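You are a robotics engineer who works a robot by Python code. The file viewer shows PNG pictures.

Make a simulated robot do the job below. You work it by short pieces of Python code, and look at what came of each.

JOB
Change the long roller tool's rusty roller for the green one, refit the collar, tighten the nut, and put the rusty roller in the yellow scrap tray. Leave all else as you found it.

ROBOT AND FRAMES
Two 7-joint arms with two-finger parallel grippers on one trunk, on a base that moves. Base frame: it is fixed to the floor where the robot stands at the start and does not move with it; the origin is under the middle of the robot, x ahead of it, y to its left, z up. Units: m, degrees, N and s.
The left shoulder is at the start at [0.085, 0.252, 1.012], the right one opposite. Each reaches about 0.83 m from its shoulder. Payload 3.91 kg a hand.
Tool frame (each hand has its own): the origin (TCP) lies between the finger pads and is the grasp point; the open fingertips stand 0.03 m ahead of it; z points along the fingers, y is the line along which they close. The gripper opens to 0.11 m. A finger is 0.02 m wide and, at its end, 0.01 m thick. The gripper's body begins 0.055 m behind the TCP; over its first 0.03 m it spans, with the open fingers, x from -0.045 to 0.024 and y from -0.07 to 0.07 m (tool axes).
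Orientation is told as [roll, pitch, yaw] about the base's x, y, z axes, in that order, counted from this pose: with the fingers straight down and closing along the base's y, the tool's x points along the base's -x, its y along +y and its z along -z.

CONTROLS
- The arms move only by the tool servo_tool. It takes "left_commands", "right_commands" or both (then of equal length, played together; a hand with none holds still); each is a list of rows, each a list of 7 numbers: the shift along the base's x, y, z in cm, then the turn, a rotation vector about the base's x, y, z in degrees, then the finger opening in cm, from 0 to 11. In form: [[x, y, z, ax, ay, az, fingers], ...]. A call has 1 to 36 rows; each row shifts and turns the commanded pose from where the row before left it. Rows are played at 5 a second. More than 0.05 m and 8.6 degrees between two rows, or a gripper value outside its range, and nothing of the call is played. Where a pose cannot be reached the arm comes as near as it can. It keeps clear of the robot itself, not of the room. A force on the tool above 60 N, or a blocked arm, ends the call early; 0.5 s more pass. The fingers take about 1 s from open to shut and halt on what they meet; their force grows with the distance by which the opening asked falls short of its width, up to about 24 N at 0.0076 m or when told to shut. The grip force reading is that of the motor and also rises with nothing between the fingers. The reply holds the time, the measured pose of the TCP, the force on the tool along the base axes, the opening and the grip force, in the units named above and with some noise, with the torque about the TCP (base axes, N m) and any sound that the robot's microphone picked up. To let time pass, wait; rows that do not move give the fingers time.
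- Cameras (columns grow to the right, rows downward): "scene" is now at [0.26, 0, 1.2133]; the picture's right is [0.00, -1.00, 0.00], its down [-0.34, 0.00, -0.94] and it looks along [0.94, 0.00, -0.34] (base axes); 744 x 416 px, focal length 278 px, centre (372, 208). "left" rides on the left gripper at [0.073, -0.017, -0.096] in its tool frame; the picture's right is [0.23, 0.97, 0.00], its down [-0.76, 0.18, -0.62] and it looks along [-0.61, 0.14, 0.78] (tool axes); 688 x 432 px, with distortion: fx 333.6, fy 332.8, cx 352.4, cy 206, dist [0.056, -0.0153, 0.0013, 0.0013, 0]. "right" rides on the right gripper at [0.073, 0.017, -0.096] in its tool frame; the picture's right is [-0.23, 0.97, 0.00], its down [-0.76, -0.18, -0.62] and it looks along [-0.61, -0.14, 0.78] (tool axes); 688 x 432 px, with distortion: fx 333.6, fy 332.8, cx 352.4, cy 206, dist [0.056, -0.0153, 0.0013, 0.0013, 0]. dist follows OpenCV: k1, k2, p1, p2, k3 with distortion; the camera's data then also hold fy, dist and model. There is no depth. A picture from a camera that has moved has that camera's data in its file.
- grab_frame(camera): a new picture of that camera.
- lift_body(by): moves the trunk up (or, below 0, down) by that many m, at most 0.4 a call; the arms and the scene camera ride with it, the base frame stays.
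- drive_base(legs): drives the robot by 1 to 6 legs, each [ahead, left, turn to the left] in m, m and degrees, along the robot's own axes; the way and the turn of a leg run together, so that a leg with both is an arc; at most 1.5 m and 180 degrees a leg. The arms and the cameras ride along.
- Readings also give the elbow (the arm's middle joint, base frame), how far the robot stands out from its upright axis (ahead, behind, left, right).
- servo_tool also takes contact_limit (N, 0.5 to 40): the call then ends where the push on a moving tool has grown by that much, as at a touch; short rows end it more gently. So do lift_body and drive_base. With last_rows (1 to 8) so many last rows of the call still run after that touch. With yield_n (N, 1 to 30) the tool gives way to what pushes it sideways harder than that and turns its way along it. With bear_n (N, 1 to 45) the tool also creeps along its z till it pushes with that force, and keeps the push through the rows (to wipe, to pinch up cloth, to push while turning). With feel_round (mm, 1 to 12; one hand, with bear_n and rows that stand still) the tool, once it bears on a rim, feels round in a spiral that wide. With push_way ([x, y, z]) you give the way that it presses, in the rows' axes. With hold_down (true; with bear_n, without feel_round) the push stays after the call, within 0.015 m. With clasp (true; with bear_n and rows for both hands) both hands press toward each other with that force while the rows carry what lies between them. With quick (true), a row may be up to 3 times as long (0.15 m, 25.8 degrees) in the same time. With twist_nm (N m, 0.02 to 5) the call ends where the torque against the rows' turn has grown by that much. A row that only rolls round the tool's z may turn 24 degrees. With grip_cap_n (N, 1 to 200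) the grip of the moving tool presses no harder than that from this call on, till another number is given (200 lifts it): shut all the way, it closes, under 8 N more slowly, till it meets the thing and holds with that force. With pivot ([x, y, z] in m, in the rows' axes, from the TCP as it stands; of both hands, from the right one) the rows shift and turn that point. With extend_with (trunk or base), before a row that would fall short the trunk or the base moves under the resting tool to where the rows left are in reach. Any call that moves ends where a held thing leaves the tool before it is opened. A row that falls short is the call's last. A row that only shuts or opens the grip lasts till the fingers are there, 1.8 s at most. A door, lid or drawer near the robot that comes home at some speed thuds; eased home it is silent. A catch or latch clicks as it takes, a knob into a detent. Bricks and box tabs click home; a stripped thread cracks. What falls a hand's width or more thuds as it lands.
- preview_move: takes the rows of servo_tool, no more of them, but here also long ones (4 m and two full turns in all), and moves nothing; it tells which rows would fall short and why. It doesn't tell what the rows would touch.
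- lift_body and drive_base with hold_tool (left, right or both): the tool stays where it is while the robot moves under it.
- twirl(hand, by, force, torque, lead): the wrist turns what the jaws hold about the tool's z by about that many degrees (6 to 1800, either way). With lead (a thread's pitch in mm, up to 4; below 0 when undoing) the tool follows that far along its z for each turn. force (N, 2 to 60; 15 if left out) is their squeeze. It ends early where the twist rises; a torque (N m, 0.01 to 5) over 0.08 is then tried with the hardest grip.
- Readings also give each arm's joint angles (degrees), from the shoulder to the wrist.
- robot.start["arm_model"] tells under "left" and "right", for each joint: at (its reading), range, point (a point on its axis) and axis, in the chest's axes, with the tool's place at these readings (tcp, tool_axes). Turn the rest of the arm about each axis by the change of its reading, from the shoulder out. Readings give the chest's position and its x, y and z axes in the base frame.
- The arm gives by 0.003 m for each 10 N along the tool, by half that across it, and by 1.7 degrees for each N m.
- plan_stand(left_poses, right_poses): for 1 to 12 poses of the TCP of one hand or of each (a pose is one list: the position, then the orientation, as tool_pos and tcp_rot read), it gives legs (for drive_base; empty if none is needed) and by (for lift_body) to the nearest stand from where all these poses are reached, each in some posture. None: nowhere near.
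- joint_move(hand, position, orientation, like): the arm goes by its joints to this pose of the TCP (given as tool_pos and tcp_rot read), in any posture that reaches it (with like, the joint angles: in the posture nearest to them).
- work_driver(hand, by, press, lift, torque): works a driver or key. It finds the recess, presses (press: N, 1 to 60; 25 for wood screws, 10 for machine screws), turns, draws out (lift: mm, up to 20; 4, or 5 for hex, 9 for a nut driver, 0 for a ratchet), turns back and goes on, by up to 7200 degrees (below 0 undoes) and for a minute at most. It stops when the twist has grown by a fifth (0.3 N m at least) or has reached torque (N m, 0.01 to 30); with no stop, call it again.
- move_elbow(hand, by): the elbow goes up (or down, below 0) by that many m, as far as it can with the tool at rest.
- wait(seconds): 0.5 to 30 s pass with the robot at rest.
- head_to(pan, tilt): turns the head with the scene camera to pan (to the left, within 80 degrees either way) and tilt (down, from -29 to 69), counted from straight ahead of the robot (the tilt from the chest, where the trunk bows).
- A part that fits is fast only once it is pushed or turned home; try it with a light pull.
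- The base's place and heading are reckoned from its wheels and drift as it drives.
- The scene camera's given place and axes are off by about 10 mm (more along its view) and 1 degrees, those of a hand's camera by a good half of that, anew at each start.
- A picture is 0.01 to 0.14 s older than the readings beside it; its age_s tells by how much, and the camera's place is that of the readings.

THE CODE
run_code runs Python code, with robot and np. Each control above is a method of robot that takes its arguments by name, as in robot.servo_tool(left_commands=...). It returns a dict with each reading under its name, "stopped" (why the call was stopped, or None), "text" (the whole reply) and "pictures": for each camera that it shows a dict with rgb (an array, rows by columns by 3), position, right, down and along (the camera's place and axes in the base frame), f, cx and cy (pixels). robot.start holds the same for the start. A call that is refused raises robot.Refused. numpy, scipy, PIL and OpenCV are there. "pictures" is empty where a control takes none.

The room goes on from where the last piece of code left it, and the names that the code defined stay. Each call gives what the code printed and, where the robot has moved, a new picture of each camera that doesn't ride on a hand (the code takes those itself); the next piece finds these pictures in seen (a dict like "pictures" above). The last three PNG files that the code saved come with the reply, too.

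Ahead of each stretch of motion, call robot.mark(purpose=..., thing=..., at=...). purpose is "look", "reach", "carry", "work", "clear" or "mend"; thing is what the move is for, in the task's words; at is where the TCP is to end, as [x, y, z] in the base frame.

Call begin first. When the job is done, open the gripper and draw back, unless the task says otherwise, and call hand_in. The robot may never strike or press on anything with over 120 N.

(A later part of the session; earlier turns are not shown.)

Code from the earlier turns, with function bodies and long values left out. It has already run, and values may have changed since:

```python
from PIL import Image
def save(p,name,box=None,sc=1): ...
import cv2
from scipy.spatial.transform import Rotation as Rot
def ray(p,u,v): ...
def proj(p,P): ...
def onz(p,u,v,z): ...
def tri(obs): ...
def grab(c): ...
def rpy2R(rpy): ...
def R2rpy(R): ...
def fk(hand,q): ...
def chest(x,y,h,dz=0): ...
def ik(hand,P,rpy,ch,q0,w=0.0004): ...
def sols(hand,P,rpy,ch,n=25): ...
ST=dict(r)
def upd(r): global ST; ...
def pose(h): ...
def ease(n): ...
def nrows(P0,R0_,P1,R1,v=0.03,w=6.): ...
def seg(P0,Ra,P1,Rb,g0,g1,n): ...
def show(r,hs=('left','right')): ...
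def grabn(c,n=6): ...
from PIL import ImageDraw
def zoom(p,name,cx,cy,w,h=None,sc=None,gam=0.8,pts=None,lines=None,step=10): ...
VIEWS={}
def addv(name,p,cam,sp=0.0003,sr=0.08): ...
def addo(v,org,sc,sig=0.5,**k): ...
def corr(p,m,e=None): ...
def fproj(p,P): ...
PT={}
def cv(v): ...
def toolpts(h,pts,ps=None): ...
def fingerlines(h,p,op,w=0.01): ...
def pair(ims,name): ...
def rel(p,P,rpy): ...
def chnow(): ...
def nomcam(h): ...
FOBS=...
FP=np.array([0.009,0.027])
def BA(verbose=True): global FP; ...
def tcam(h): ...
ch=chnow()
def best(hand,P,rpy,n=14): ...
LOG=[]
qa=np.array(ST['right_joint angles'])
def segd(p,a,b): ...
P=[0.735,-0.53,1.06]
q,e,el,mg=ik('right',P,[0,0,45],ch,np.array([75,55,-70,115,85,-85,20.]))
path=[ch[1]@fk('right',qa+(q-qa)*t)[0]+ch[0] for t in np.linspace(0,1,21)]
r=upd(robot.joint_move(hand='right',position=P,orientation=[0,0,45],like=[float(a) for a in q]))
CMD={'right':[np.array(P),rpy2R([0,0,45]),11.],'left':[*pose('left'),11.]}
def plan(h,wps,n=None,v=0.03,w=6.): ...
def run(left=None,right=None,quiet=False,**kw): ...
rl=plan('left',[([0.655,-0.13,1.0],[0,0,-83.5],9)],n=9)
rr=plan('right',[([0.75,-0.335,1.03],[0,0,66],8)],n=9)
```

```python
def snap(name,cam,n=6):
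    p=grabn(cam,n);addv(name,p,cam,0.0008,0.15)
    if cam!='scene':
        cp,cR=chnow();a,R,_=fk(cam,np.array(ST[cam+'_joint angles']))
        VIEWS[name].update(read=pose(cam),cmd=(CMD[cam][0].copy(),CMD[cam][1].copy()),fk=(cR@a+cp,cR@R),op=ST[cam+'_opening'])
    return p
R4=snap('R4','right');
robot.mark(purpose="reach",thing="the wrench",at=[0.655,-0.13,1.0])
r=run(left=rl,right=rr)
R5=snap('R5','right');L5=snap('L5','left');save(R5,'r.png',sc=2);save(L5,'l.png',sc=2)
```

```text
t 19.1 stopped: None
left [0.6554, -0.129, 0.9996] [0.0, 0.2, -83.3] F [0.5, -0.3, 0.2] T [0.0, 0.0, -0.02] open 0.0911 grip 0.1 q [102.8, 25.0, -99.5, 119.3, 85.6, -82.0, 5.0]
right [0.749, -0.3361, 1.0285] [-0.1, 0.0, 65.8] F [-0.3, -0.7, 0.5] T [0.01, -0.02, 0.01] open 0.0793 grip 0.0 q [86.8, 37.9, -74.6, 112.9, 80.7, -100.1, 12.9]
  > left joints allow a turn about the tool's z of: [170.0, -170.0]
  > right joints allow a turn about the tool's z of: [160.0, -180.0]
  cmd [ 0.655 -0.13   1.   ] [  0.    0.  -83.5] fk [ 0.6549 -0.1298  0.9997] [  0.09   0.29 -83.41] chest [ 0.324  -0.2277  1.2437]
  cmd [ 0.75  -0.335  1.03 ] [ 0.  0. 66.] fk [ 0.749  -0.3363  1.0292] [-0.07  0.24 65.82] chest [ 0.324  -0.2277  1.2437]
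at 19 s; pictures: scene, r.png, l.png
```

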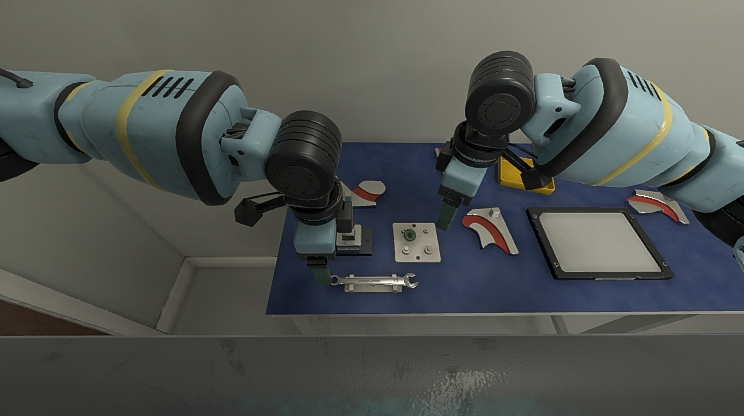

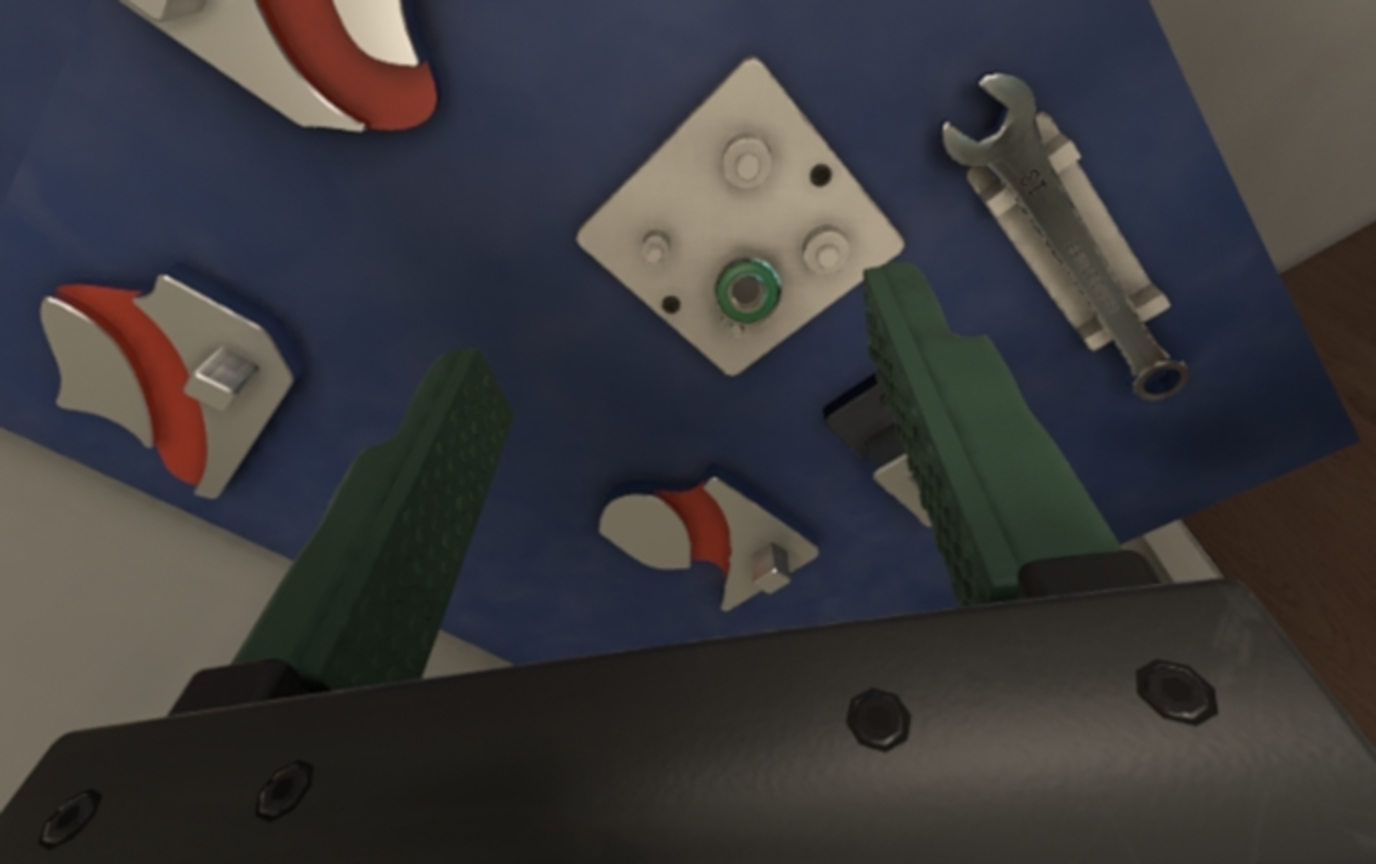

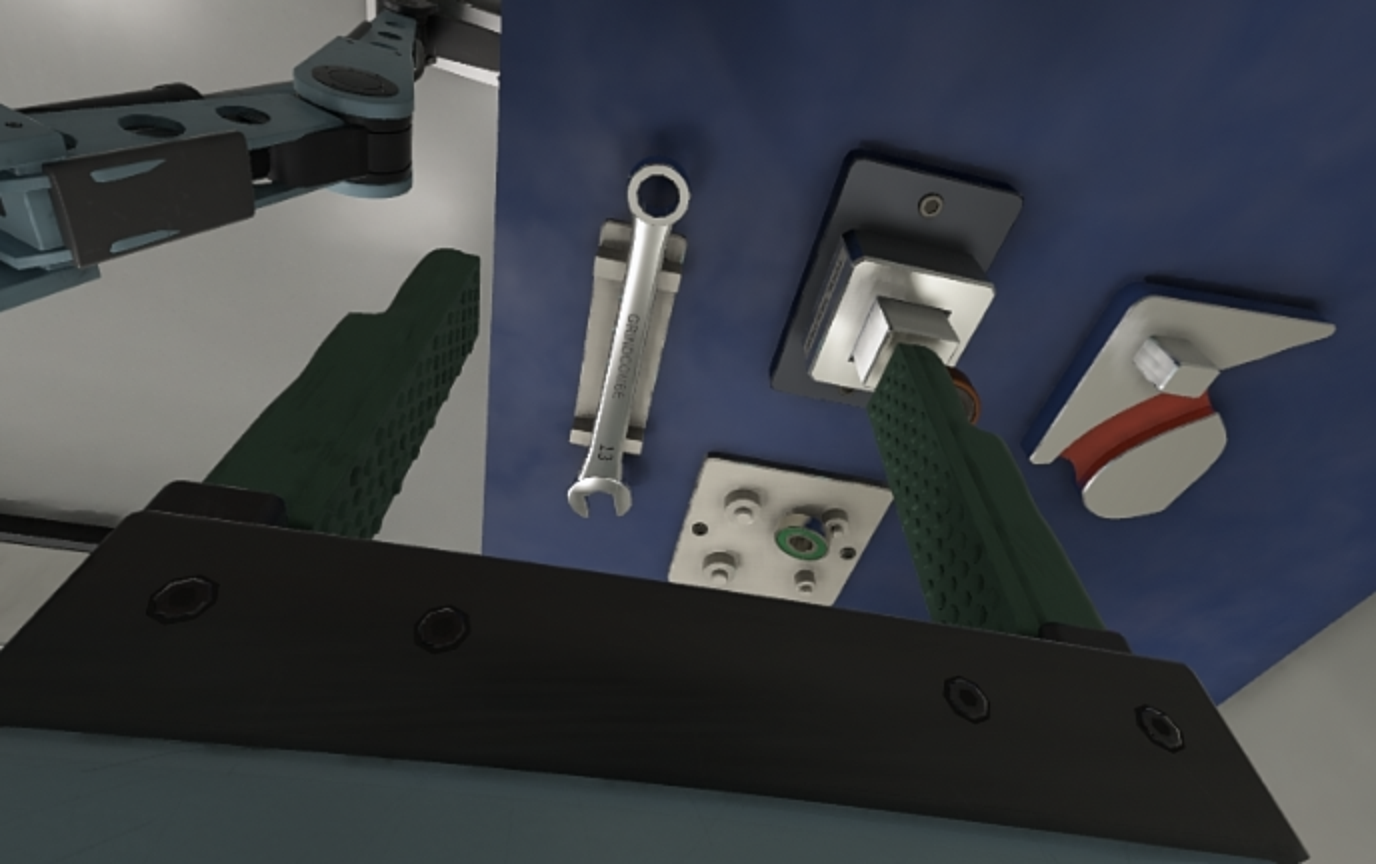

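```python
zoom(L5,'a.png',375,190,220,240,sc=6);zoom(R5,'b.png',440,115,320,190,sc=5);save(R4,'c.png',sc=2)
```

```text
a.png u=264.5+X/6 v=69.5+Y/6
b.png u=279.5+X/5 v=19.5+Y/5
at 19 s; pictures: a.png, b.png, c.png
```

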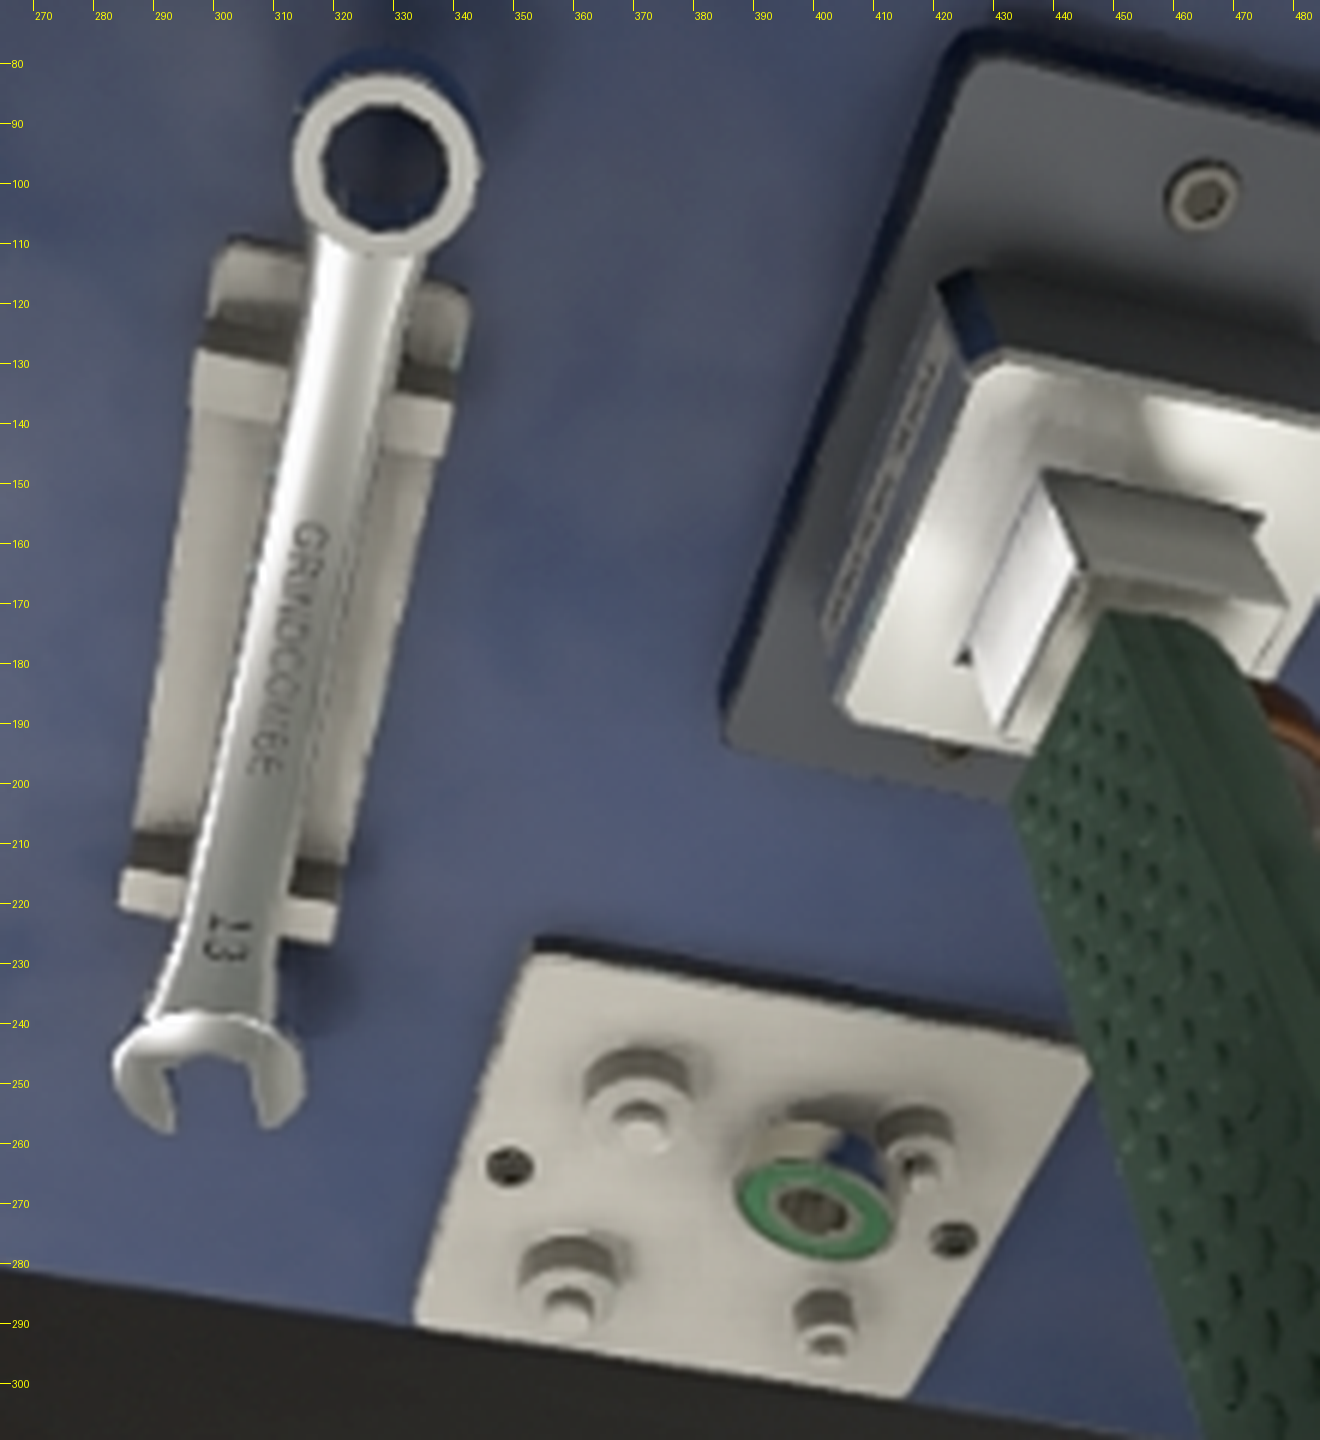

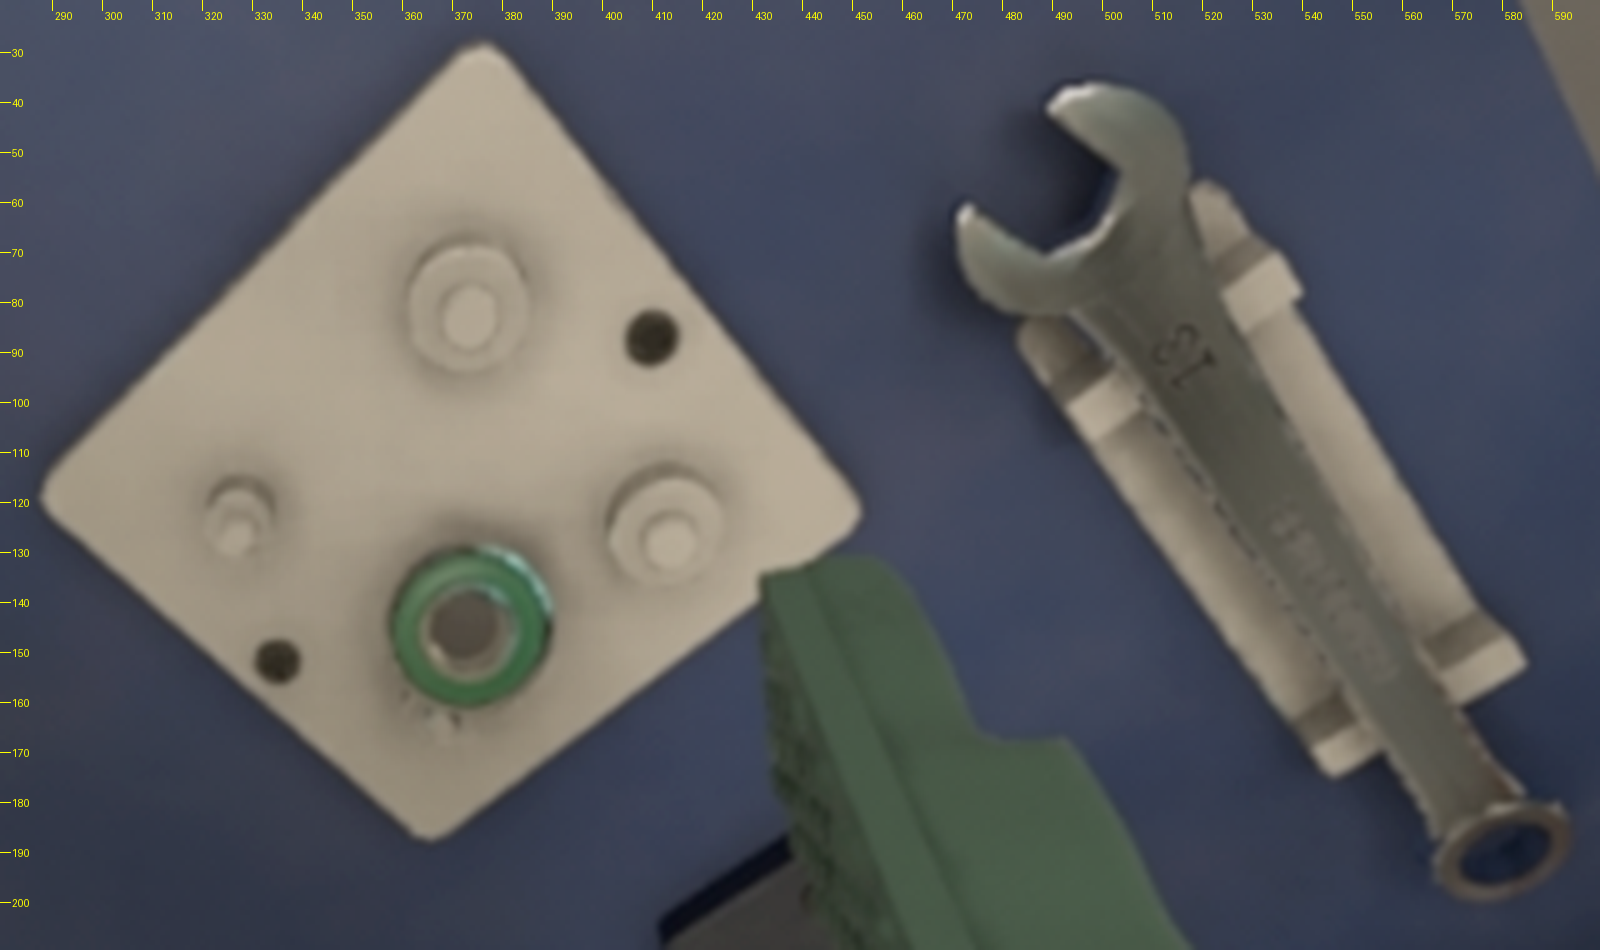

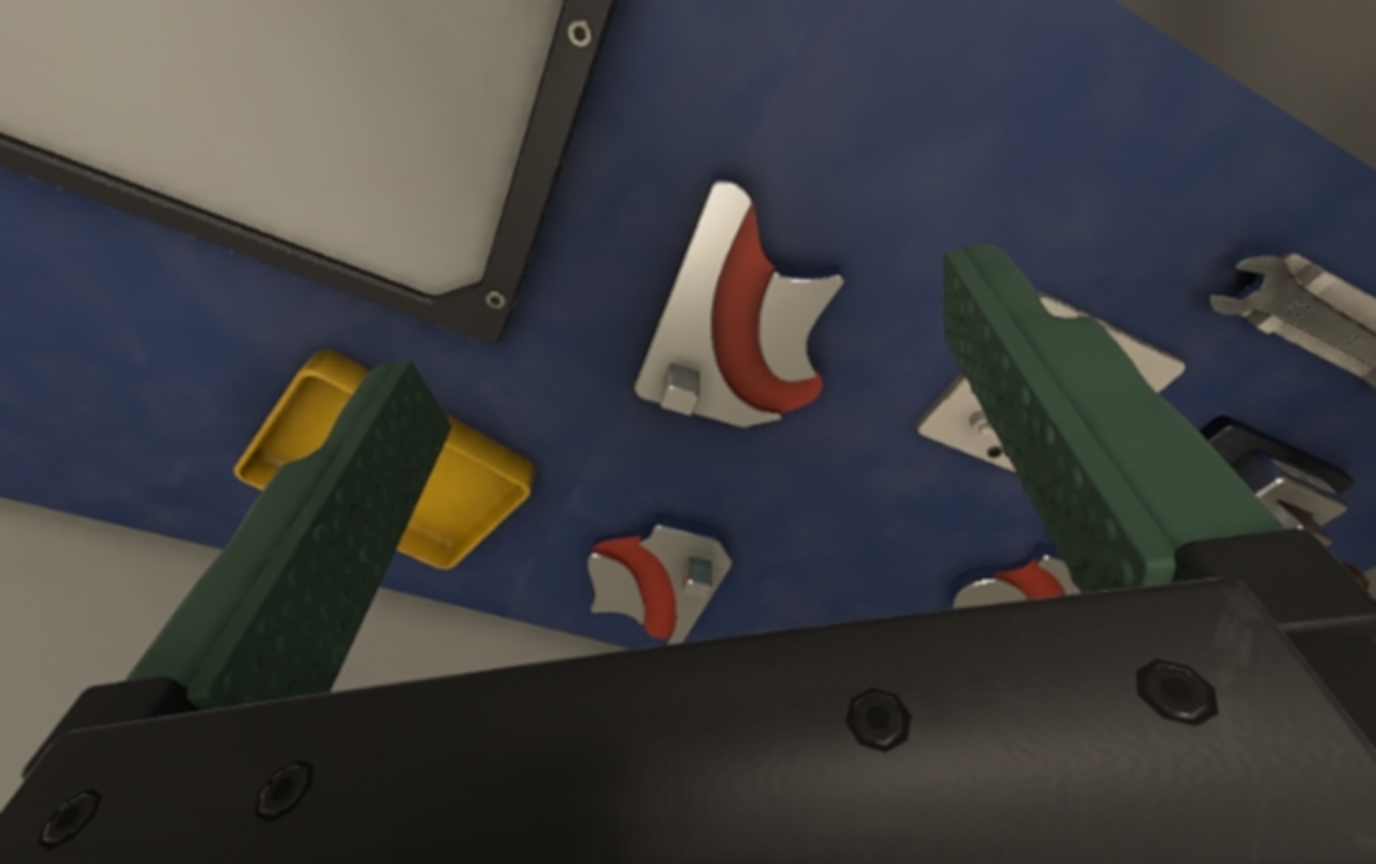

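```python
addo('L5',(264.5,69.5),6,ring=(386,166),hL=(1203,198),scN=(509,1166),scF=(953,1239),green=(814,1211),bLN=(196,348),bLF=(452,403),bRN=(119,906),bRF=(331,945),bLN2=(189,405),bLF2=(441,458),bRN2=(123,868),bRF2=(338,904),shLN=(1084,572),shLF=(1286,606),shRN=(1002,733))
addo('L5',(264.5,69.5),6,sig=1,jawN=(171,1133),jawF=(265,1128))
addo('R5',(279.5,19.5),5,scN=(652,337),scF=(278,661),pegNR=(470,318),pegNL=(671,544),pegFR=(235,537),green=(470,631),bRN=(1280,251),bRN2=(1303,293),bRF=(1066,405),bRF2=(1094,444),bLN=(1528,664),bLN2=(1510,632),bLF=(1333,778),bLF2=(1312,748),ring=(1503,852))
addo('R5',(279.5,19.5),5,sig=1,jawN=(1048,107),jawF=(968,204))
addo('R4',(-0.5,-0.5),2,sig=0.8,scF=(994,452),jawN=(1237,265),jawF=(1211,298))
addo('S2',(281.5,159.5),11,sig=0.8,shLN=(412,545),shRN=(660,545))
addo('R3',(391.5,-0.5),5,sig=0.8,shRN=(1263,602),pegFR=(216,471),shLN=(1387,635))
FOBS+= [('left',0.0911,1,1,264.5+1103/6,69.5+610/6),('left',0.0911,-1,1,264.5+1011/6,69.5+803/6),('right',0.0793,1,1,279.5+759/5,19.5+574/5),('right',0.0793,-1,1,279.5+772/5,19.5+783/5),('right',0.0793,1,-1,238,174),('right',0.0793,-1,-1,256.3,208.5),('left',0.0911,1,-1,239.3,128),('left',0.0911,-1,-1,239,165.5)]
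BA()
TH=np.radians(6.6);E1=np.array([np.cos(TH),np.sin(TH),0]);E2=np.array([-np.sin(TH),np.cos(TH),0]);EZ=np.array([0,0,1.])
def ortho(p,c,z,w,h,res=0.00015,name=None,gam=0.8,lines=None,grid=0.01):
    W=int(w/res);H=int(h/res)
    jj,ii=np.meshgrid(np.arange(W),np.arange(H))
    P=np.stack([c[0]+(H/2-ii)*res,c[1]+(W/2-jj)*res,np.full(ii.shape,z)],-1).reshape(-1,3)
    uv=fproj(p,P).reshape(H,W,2).astype(np.float32)
    a=cv2.remap(p['rgb'],uv[...,0],uv[...,1],cv2.INTER_CUBIC);a=(255*(a/255.)**gam).astype(np.uint8)
    im=Image.fromarray(a);d=ImageDraw.Draw(im);T=lambda x,y:(W/2-(y-c[1])/res,H/2-(x-c[0])/res)
    for y in np.arange(np.ceil((c[1]-w/2)/grid)*grid,c[1]+w/2,grid):
        X=T(0,y)[0];d.line([X,0,X,10],fill='yellow');d.text((X+2,10),'%.3f'%y,fill='yellow')
    for x in np.arange(np.ceil((c[0]-h/2)/grid)*grid,c[0]+h/2,grid):
        Y=T(x,0)[1];d.line([0,Y,10,Y],fill='yellow');d.text((12,Y-5),'%.3f'%x,fill='yellow')
    for i,L in enumerate(lines or []): d.line([T(q[0],q[1]) for q in L],fill=['red','lime','cyan','magenta','yellow'][i%5])
    if name: im.save(name);print(name,'x=%.5f-Y*%g y=%.5f-X*%g'%(c[0]+H/2*res,res,c[1]+W/2*res,res))
    return im
ortho(cv('L5'),[0.655,-0.212],PT['jawN'][2],0.19,0.06,0.000125,'a.png');ortho(cv('R5'),[0.655,-0.212],PT['jawN'][2],0.19,0.06,0.000125,'b.png');ortho(cv('S2'),[0.655,-0.212],PT['jawN'][2],0.19,0.06,0.000125,'c.png')
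```

```text
scene [ 5.6  -0.56  7.65] [ 0.15  1.09 -0.33] +- [3.05 3.02 2.36] [0.32 0.34 0.23]
left [ 5.22 -1.71 -5.56] [ 0.07 -0.45 -0.19] +- [0.63 1.31 1.47] [0.26 0.21 0.11]
right [ 5.38 -6.06  3.18] [-0.24  0.4  -0.17] +- [0.59 1.34 1.46] [0.29 0.21 0.11]
finger [0.0094 0.0277] [0.0001 0.0018] [0.4 1.3 0.2 0.9 0.9 0.7 0.3 0.6 0.5 0.3 1.2 0.9 0.7 0.8 0.8 0.3]
scF [ 0.7956 -0.2887  0.8677] [0.9 0.9 2.4]
scN [ 0.7164 -0.2978  0.8681] [0.8 0.9 2.3]
pegNL [ 0.7297 -0.272   0.8772] [0.8 0.9 2.4]
pegNR [ 0.735  -0.3198  0.8781] [0.8 0.9 2.4]
green [ 0.763  -0.2791  0.879 ] [0.8 0.9 2.3]
hL [ 0.7351 -0.1104  0.8725] [0.8 0.9 2.4]
hR [ 0.744  -0.1896  0.8722] [0.9 1.  2.4]
nut [ 0.7411 -0.15    0.9538] [1.1 1.3 2.5]
ring [ 0.6452 -0.1355  0.8799] [0.7 0.9 2.3]
jawF [ 0.6728 -0.2912  0.8785] [0.8 0.9 2.3]
jawN [ 0.6595 -0.2967  0.8787] [0.8 0.9 2.3]
bLF [ 0.6621 -0.1629  0.8739] [0.7 0.9 2.2]
bRF [ 0.6725 -0.2541  0.8739] [0.8 0.9 2.2]
bLN [ 0.6305 -0.167   0.8739] [0.7 0.9 2.2]
bRN [ 0.6408 -0.2572  0.8739] [0.8 0.9 2.2]
bLN2 [ 0.6313 -0.1746  0.8735] [0.8 0.9 2.3]
bLF2 [ 0.6629 -0.1709  0.8734] [0.8 0.9 2.3]
bRN2 [ 0.6401 -0.2497  0.8743] [0.8 0.9 2.2]
bRF2 [ 0.6715 -0.2459  0.8741] [0.8 0.9 2.2]
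shLN [ 0.727  -0.1403  0.9128] [0.8 0.8 2.2]
shRN [ 0.7297 -0.1629  0.9118] [0.8 0.9 2.2]
pegFR [ 0.782  -0.3152  0.8811] [2.3 2.5 7.1]
S2 [-0.5  0.3 -0. ] [-0.01  0.05  0.02] rms 0.21 {'shLN': 0.8}
S3 [ 0.1 -0.1 -0. ] [-0.02 -0.03 -0.02] rms 0.18 {}
R3 [ 0.1 -0.1  0. ] [-0.  -0.  -0.1] rms 0.29 {'nut': 0.7, 'shLN': 0.9}
L3 [-0.3  0.2  0.2] [-0.03  0.05 -0.04] rms 0.29 {'jawF': 0.9}
R4 [ 0.1  0.2 -0. ] [ 0.04 -0.02  0.  ] rms 0.84 {'jawN': 1.6, 'jawF': 1.2}
R5 [ 0.  -0.1  0.8] [0.08 0.   0.  ] rms 0.15 {}
L5 [ 0.  -0.1 -1.1] [0.06 0.   0.03] rms 0.21 {}
a.png x=0.68500-Y*0.000125 y=-0.11700-X*0.000125
b.png x=0.68500-Y*0.000125 y=-0.11700-X*0.000125
c.png x=0.68500-Y*0.000125 y=-0.11700-X*0.000125
at 19 s; pictures: a.png, b.png, c.png
```

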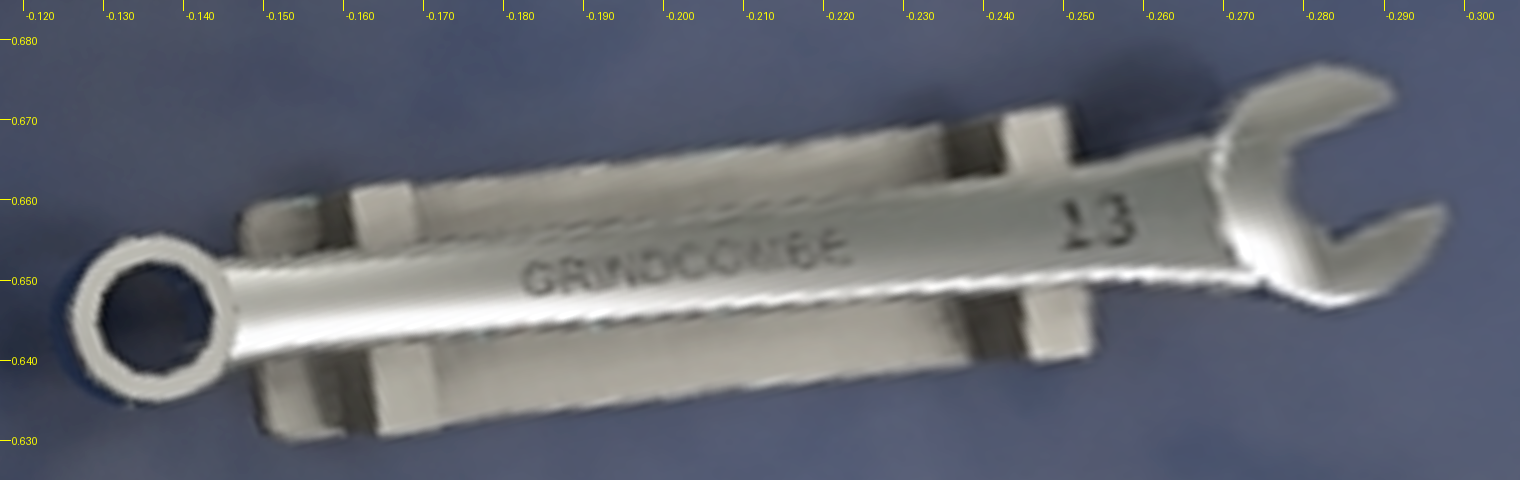

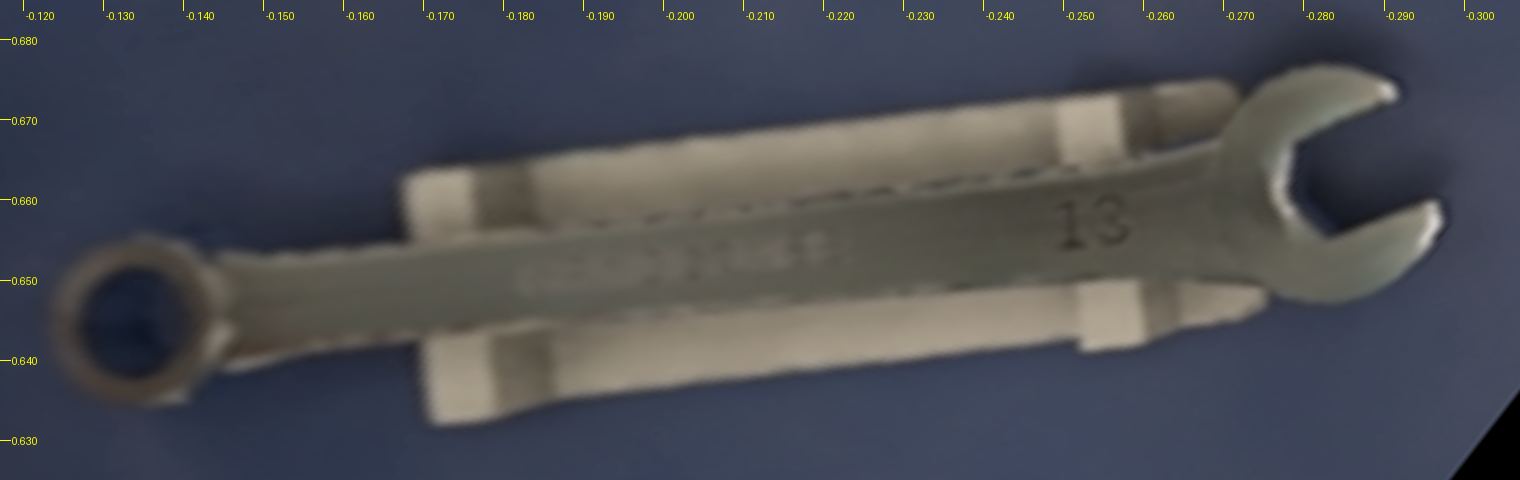

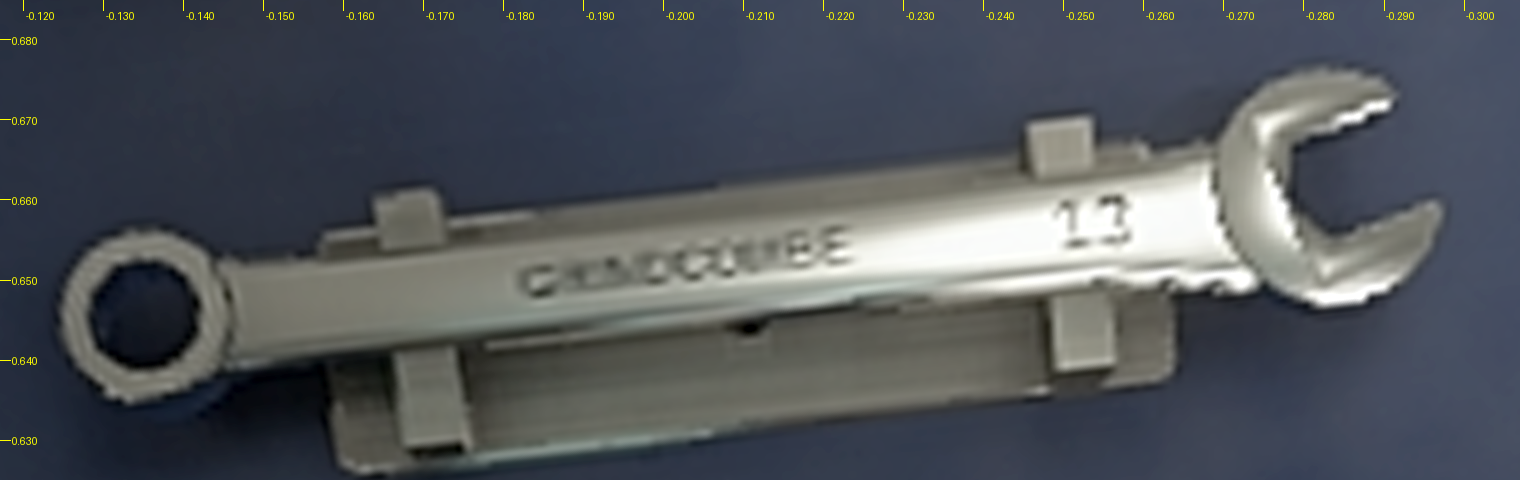

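```python
from scipy.interpolate import PchipInterpolator
from scipy.spatial.transform import Slerp
def curve(h,pts,rp=None,g=None,n=None,v=0.022,w=5.5,turn=(0,1),gr=(0,1)):
    """Bezier-like flowing path through control points pts (last = end); turn and opening run on the way"""
    from math import comb
    P0,Ra,g0=CMD[h];C=np.array([P0]+[np.array(p,float) for p in pts]);k=len(C)-1
    t=np.linspace(0,1,400);B=sum(comb(k,i)*(t**i*(1-t)**(k-i))[:,None]*C[i] for i in range(k+1))
    sl=np.r_[0,np.cumsum(np.linalg.norm(np.diff(B,axis=0),axis=1))]+t*1e-9
    Rb=Ra if rp is None else (rpy2R(rp) if np.ndim(rp)==1 else rp);g=g0 if g is None else g
    rv=np.degrees(Rot.from_matrix(Rb@Ra.T).as_rotvec())
    n=n or max(2,int(np.ceil(sl[-1]/v)),int(np.ceil(np.linalg.norm(rv)/w/(turn[1]-turn[0]))))
    e=ease(n);Q=np.stack([np.interp(e*sl[-1],sl,B[:,i]) for i in range(3)],1)
    a=np.clip((e-turn[0])/(turn[1]-turn[0]),0,1);b=np.clip((e-gr[0])/(gr[1]-gr[0]),0,1)
    curve.Q=Q
    return [[*map(float,(Q[i+1]-Q[i])*100),*map(float,rv*(a[i+1]-a[i])),float(g0+(g-g0)*b[i+1])] for i in range(n)]
WG=np.array([0.6502,-0.1865,0.897]);WY=-84.3
robot.mark(purpose="reach",thing="the wrench",at=WG.tolist())
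r=run(left=curve('left',[WG+[0,0,0.06],WG],[0,0,WY],3.2,v=0.014,turn=(0,0.6),gr=(0,0.7)))
L6=snap('L6','left');R6=snap('R6','right');save(L6,'l.png',sc=2);save(R6,'r.png',sc=2)
```

```text
t 21.3 stopped: None
left [0.6487, -0.1856, 0.8971] [-0.1, 0.1, -84.3] F [-0.4, 0.0, -0.2] T [-0.01, 0.03, 0.0] open 0.0316 grip 0.2 q [92.4, 13.6, -106.8, 108.7, 74.2, -75.5, 8.2]
  > left joints allow a turn about the tool's z of: [180.0, -190.0]
  cmd [ 0.6502 -0.1865  0.897 ] [  0.    0.  -84.3] fk [ 0.6487 -0.1858  0.8974] [ -0.09   0.13 -84.19] chest [ 0.3242 -0.2276  1.2436]
at 21 s; pictures: scene, l.png, r.png
```

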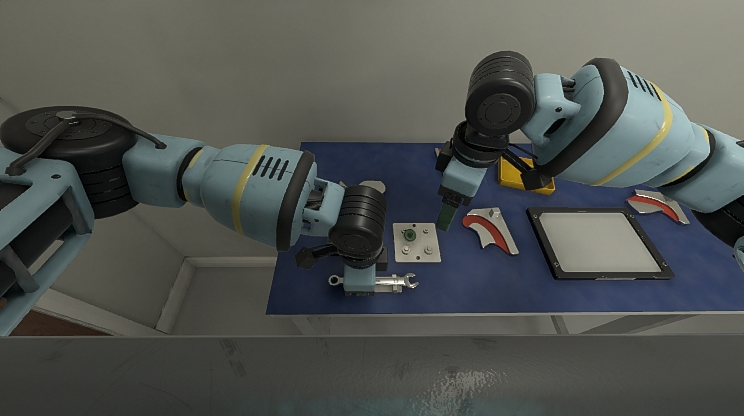

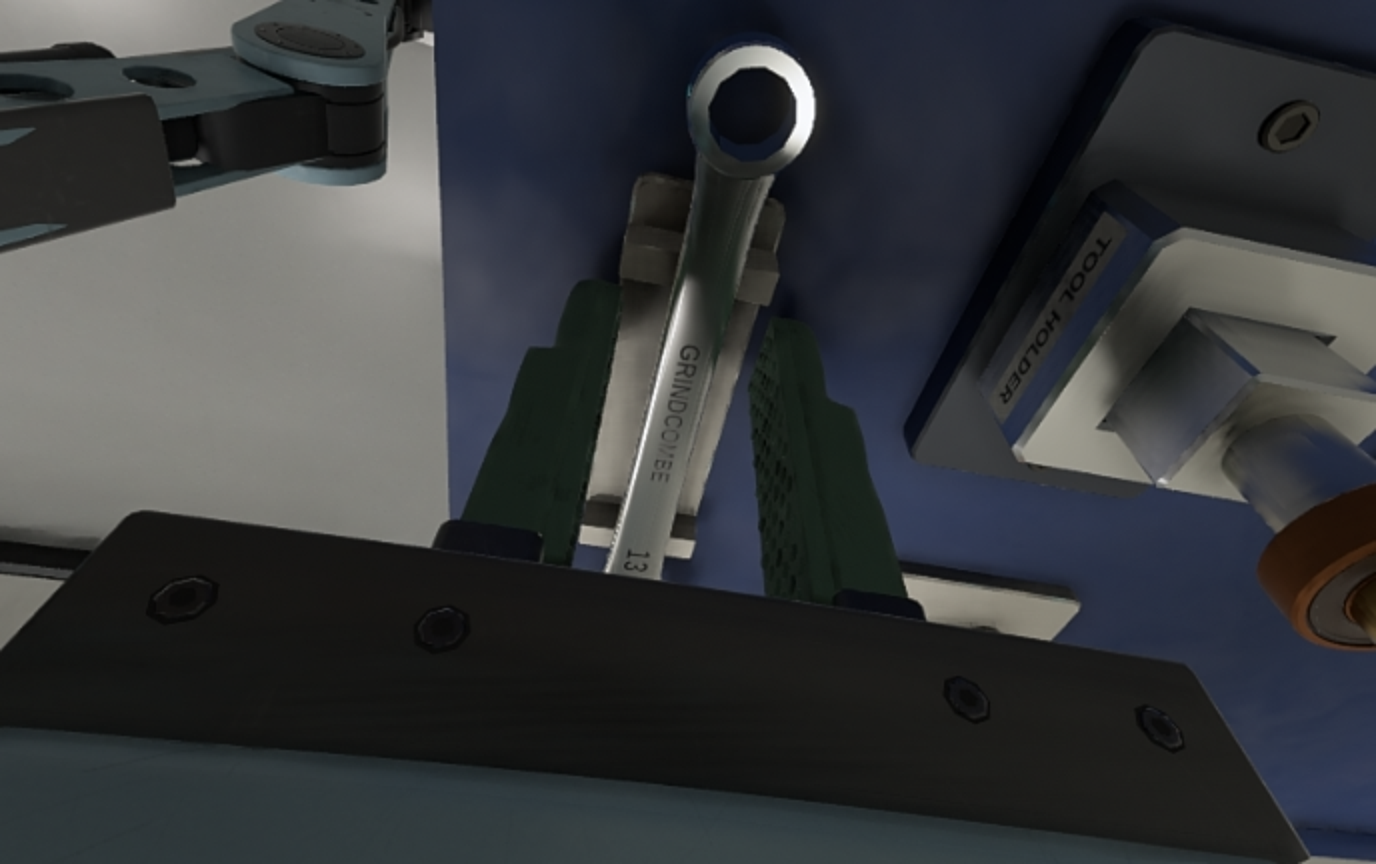

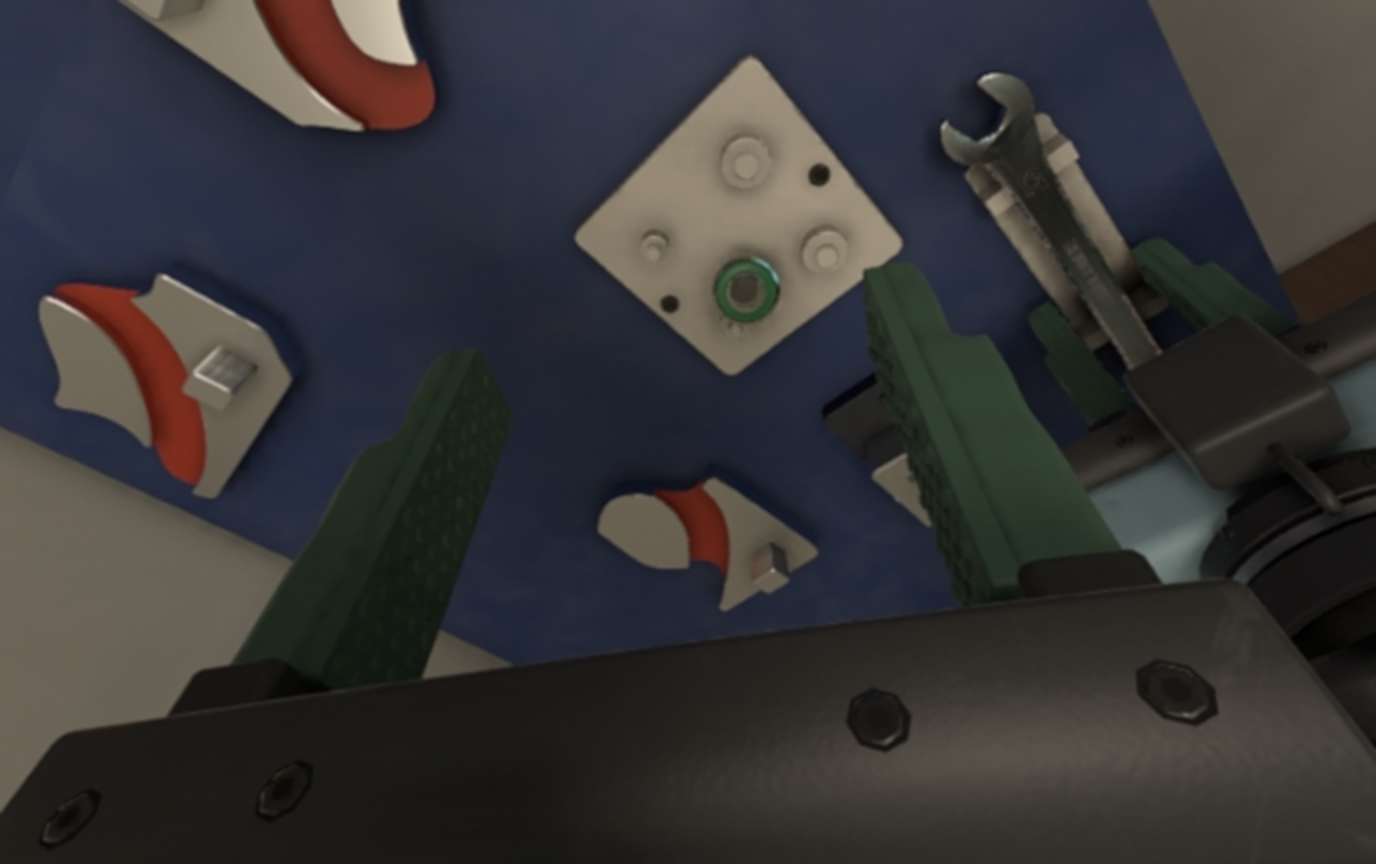

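```python
addo('L6',(-0.5,-0.5),2,sig=0.7,ring=(752,112),hL=(1290,126),bLN=(624,241),bLF=(779,274),bLN2=(618,277),bLF2=(769,306),bRN2=(582,525),bRF2=(695,542),bRF=(692,559),shLN=(1254,376),shRN=(1160,484))
addo('R6',(-0.5,-0.5),2,sig=0.7,scN=(819,174),scF=(669.5,303),pegNR=(746,166),pegNL=(827,256),bRN=(1070,139),bRN2=(1079,156),bRF=(984,201),bRF2=(995,216))
FOBS+=[('left',0.0316,1,1,772/2-.5,317/2-.5),('left',0.0316,-1,1,749/2-.5,384/2-.5),('left',0.0316,1,-1,620/2-.5,285/2-.5)]
BA()
def vtool(v):
    """tool pose implied by the fitted view"""
    c=cv(v);t=tcam(VIEWS[v]['cam']);A=np.stack([c['right'],c['down'],c['along']],1);B=np.stack([t['right'],t['down'],t['along']],1);R=A@B.T
    return c['position']-R@t['position'],R
def rep(vs=None):
    for v in vs or VIEWS:
        V=VIEWS[v]
        if 'read' in V:
            P,R=vtool(v);print(v,P,R2rpy(R).round(2),*[(k,((V[k][0]-P)*1000).round(1).tolist()) for k in ('read','fk','cmd')])
rep()
zoom(R6,'a.png',540,120,170,150,lines=[fproj(cv('R6'),toolpts('left',[[.0094,sy*.0158,0],[.0094,sy*.0158,FP[1]],[-.0094,sy*.0158,FP[1]],[-.0094,sy*.0158,0]],vtool('L6'))) for sy in (1,-1)])
```

```text
scene [5.69 0.71 8.41] [ 0.19  1.09 -0.34] +- [2.9  2.93 2.27] [0.32 0.32 0.22]
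left [ 5.03 -1.22 -5.37] [ 0.26 -0.39 -0.15] +- [0.56 1.27 1.46] [0.23 0.19 0.11]
right [ 5.71 -5.75  3.28] [-0.1   0.29 -0.23] +- [0.52 1.3  1.46] [0.25 0.18 0.11]
finger [0.0094 0.0277] [0.0001 0.0018] [0.4 1.3 0.1 0.9 0.9 0.7 0.3 0.6 0.6 0.3 1.3 0.9 0.7 0.8 0.8 0.3 1.4 1.1 2.7]
scF [ 0.7958 -0.2889  0.8658] [0.7 0.7 2.2]
scN [ 0.7164 -0.298   0.8663] [0.6 0.7 2.1]
pegNL [ 0.7297 -0.2721  0.8755] [0.6 0.7 2.2]
pegNR [ 0.735  -0.32    0.8763] [0.6 0.7 2.3]
green [ 0.7631 -0.2792  0.8772] [0.6 0.7 2.1]
hL [ 0.7352 -0.1103  0.8706] [0.7 0.7 2.1]
hR [ 0.744  -0.1896  0.8703] [0.7 0.8 2.3]
nut [ 0.7411 -0.15    0.9521] [1.  1.2 2.4]
ring [ 0.6449 -0.1355  0.8781] [0.5 0.6 2.1]
jawF [ 0.6726 -0.2913  0.8768] [0.6 0.7 2.1]
jawN [ 0.6593 -0.2968  0.877 ] [0.6 0.7 2.1]
bLF [ 0.662  -0.1632  0.8723] [0.6 0.7 2.1]
bRF [ 0.6725 -0.2542  0.8723] [0.6 0.7 2.1]
bLN [ 0.6302 -0.167   0.8722] [0.6 0.7 2.1]
bRN [ 0.6405 -0.2573  0.8723] [0.6 0.7 2.1]
bLN2 [ 0.6311 -0.1748  0.872 ] [0.6 0.7 2.1]
bLF2 [ 0.6628 -0.1711  0.8718] [0.6 0.7 2.1]
bRN2 [ 0.6399 -0.2498  0.8727] [0.6 0.7 2.1]
bRF2 [ 0.6713 -0.2462  0.8726] [0.6 0.7 2.1]
shLN [ 0.7269 -0.1401  0.9104] [0.7 0.6 2.1]
shRN [ 0.7297 -0.163   0.9104] [0.6 0.6 2. ]
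pegFR [ 0.782  -0.3156  0.8799] [2.2 2.4 7. ]
S2 [-0.4  0.3 -0.2] [-0.01  0.04  0.02] rms 0.20 {}
S3 [ 0.1 -0.1 -0. ] [-0.02 -0.03 -0.02] rms 0.18 {}
R3 [ 0.1 -0.  -0.3] [-0.05 -0.01 -0.09] rms 0.28 {'nut': 0.9}
L3 [-0.3  0.4  0.2] [-0.01  0.03 -0.03] rms 0.32 {'jawF': 0.9}
R4 [ 0.1  0.1 -0.1] [ 0.   -0.01  0.01] rms 0.83 {'jawN': 1.6, 'jawF': 1.3}
R5 [-0.  -0.3  0.4] [0.06 0.02 0.02] rms 0.14 {}
L5 [-0.2  0.  -1.9] [0.02 0.04 0.08] rms 0.32 {'shLN': 1.5}
L6 [ 0.3 -0.4  0.7] [ 0.05 -0.05 -0.06] rms 0.29 {}
R6 [-0.   0.1  0.5] [0.06 0.01 0.01] rms 0.14 {}
R4 [ 0.7344 -0.53    1.0615] [-0.18 -0.21 45.1 ] ('read', [0.4, -0.2, -1.0]) ('fk', [0.8, 0.4, -0.2]) ('cmd', [0.6, -0.0, -1.5])
R5 [ 0.75   -0.336   1.0291] [-0.06  0.15 65.8 ] ('read', [-1.0, -0.1, -0.6]) ('fk', [-1.0, -0.3, 0.2]) ('cmd', [0.0, 1.0, 0.9])
L5 [ 0.656  -0.1298  0.9994] [  0.04   0.41 -83.27] ('read', [-0.6, 0.8, 0.2]) ('fk', [-1.1, -0.0, 0.3]) ('cmd', [-1.0, -0.2, 0.6])
L6 [ 0.6498 -0.1855  0.8973] [ -0.06   0.18 -84.27] ('read', [-1.1, -0.1, -0.2]) ('fk', [-1.1, -0.3, 0.1]) ('cmd', [0.4, -1.0, -0.3])
R6 [ 0.7495 -0.3352  1.0292] [-0.1   0.13 65.8 ] ('read', [-0.9, -0.4, -0.6]) ('fk', [-1.2, -0.1, -0.2]) ('cmd', [0.5, 0.2, 0.8])
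a.png u=454.5+X/6 v=44.5+Y/6
at 21 s; pictures: a.png
```

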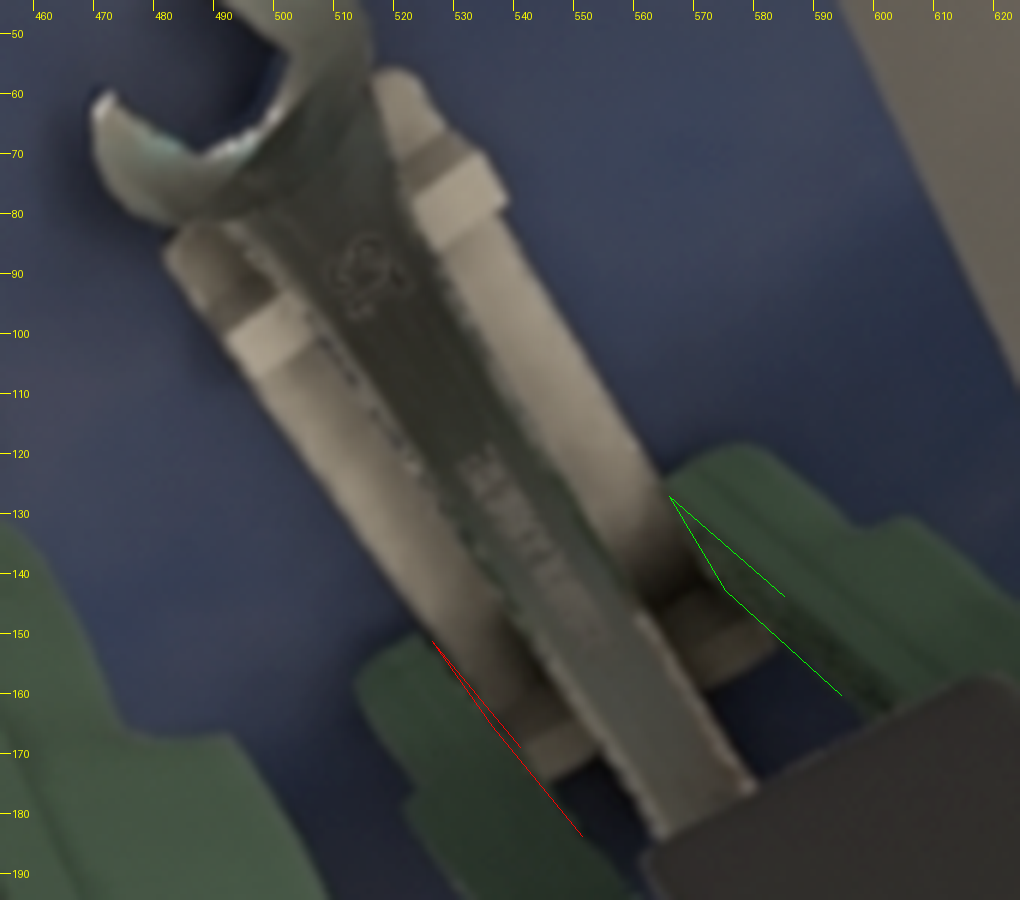

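```python
FOBS.pop()
r=run(left=[[0,0,-0.1,0,0,0,2.2],[0,0,-0.05,0,0,0,1.4],[0,0,0,0,0,0,0]])
L7=snap('L7','left');R7=snap('R7','right');save(L7,'l.png',sc=2)
WPICK=pose('left')
ortho(cv('R7'),[0.655,-0.212],PT['jawN'][2],0.19,0.06,0.000125,'b.png');ortho(cv('R6'),[0.655,-0.212],PT['jawN'][2],0.19,0.06,0.000125,'c.png')
```

```text
t 22.1 stopped: None
left [0.6495, -0.1857, 0.8966] [0.0, 0.1, -84.3] F [-0.2, 0.6, 0.5] T [0.03, 0.03, 0.01] open 0.0126 grip 23.3 q [92.2, 13.6, -107.0, 108.6, 74.0, -75.4, 8.1]
  > left joints allow a turn about the tool's z of: [180.0, -190.0]
  cmd [ 0.6502 -0.1865  0.8955] [  0.    0.  -84.3] fk [ 0.6482 -0.1853  0.8951] [ -0.13   0.21 -84.28] chest [ 0.3241 -0.2276  1.2436]
b.png x=0.68500-Y*0.000125 y=-0.11700-X*0.000125
c.png x=0.68500-Y*0.000125 y=-0.11700-X*0.000125
at 22 s; pictures: scene, l.png, b.png, c.png
```

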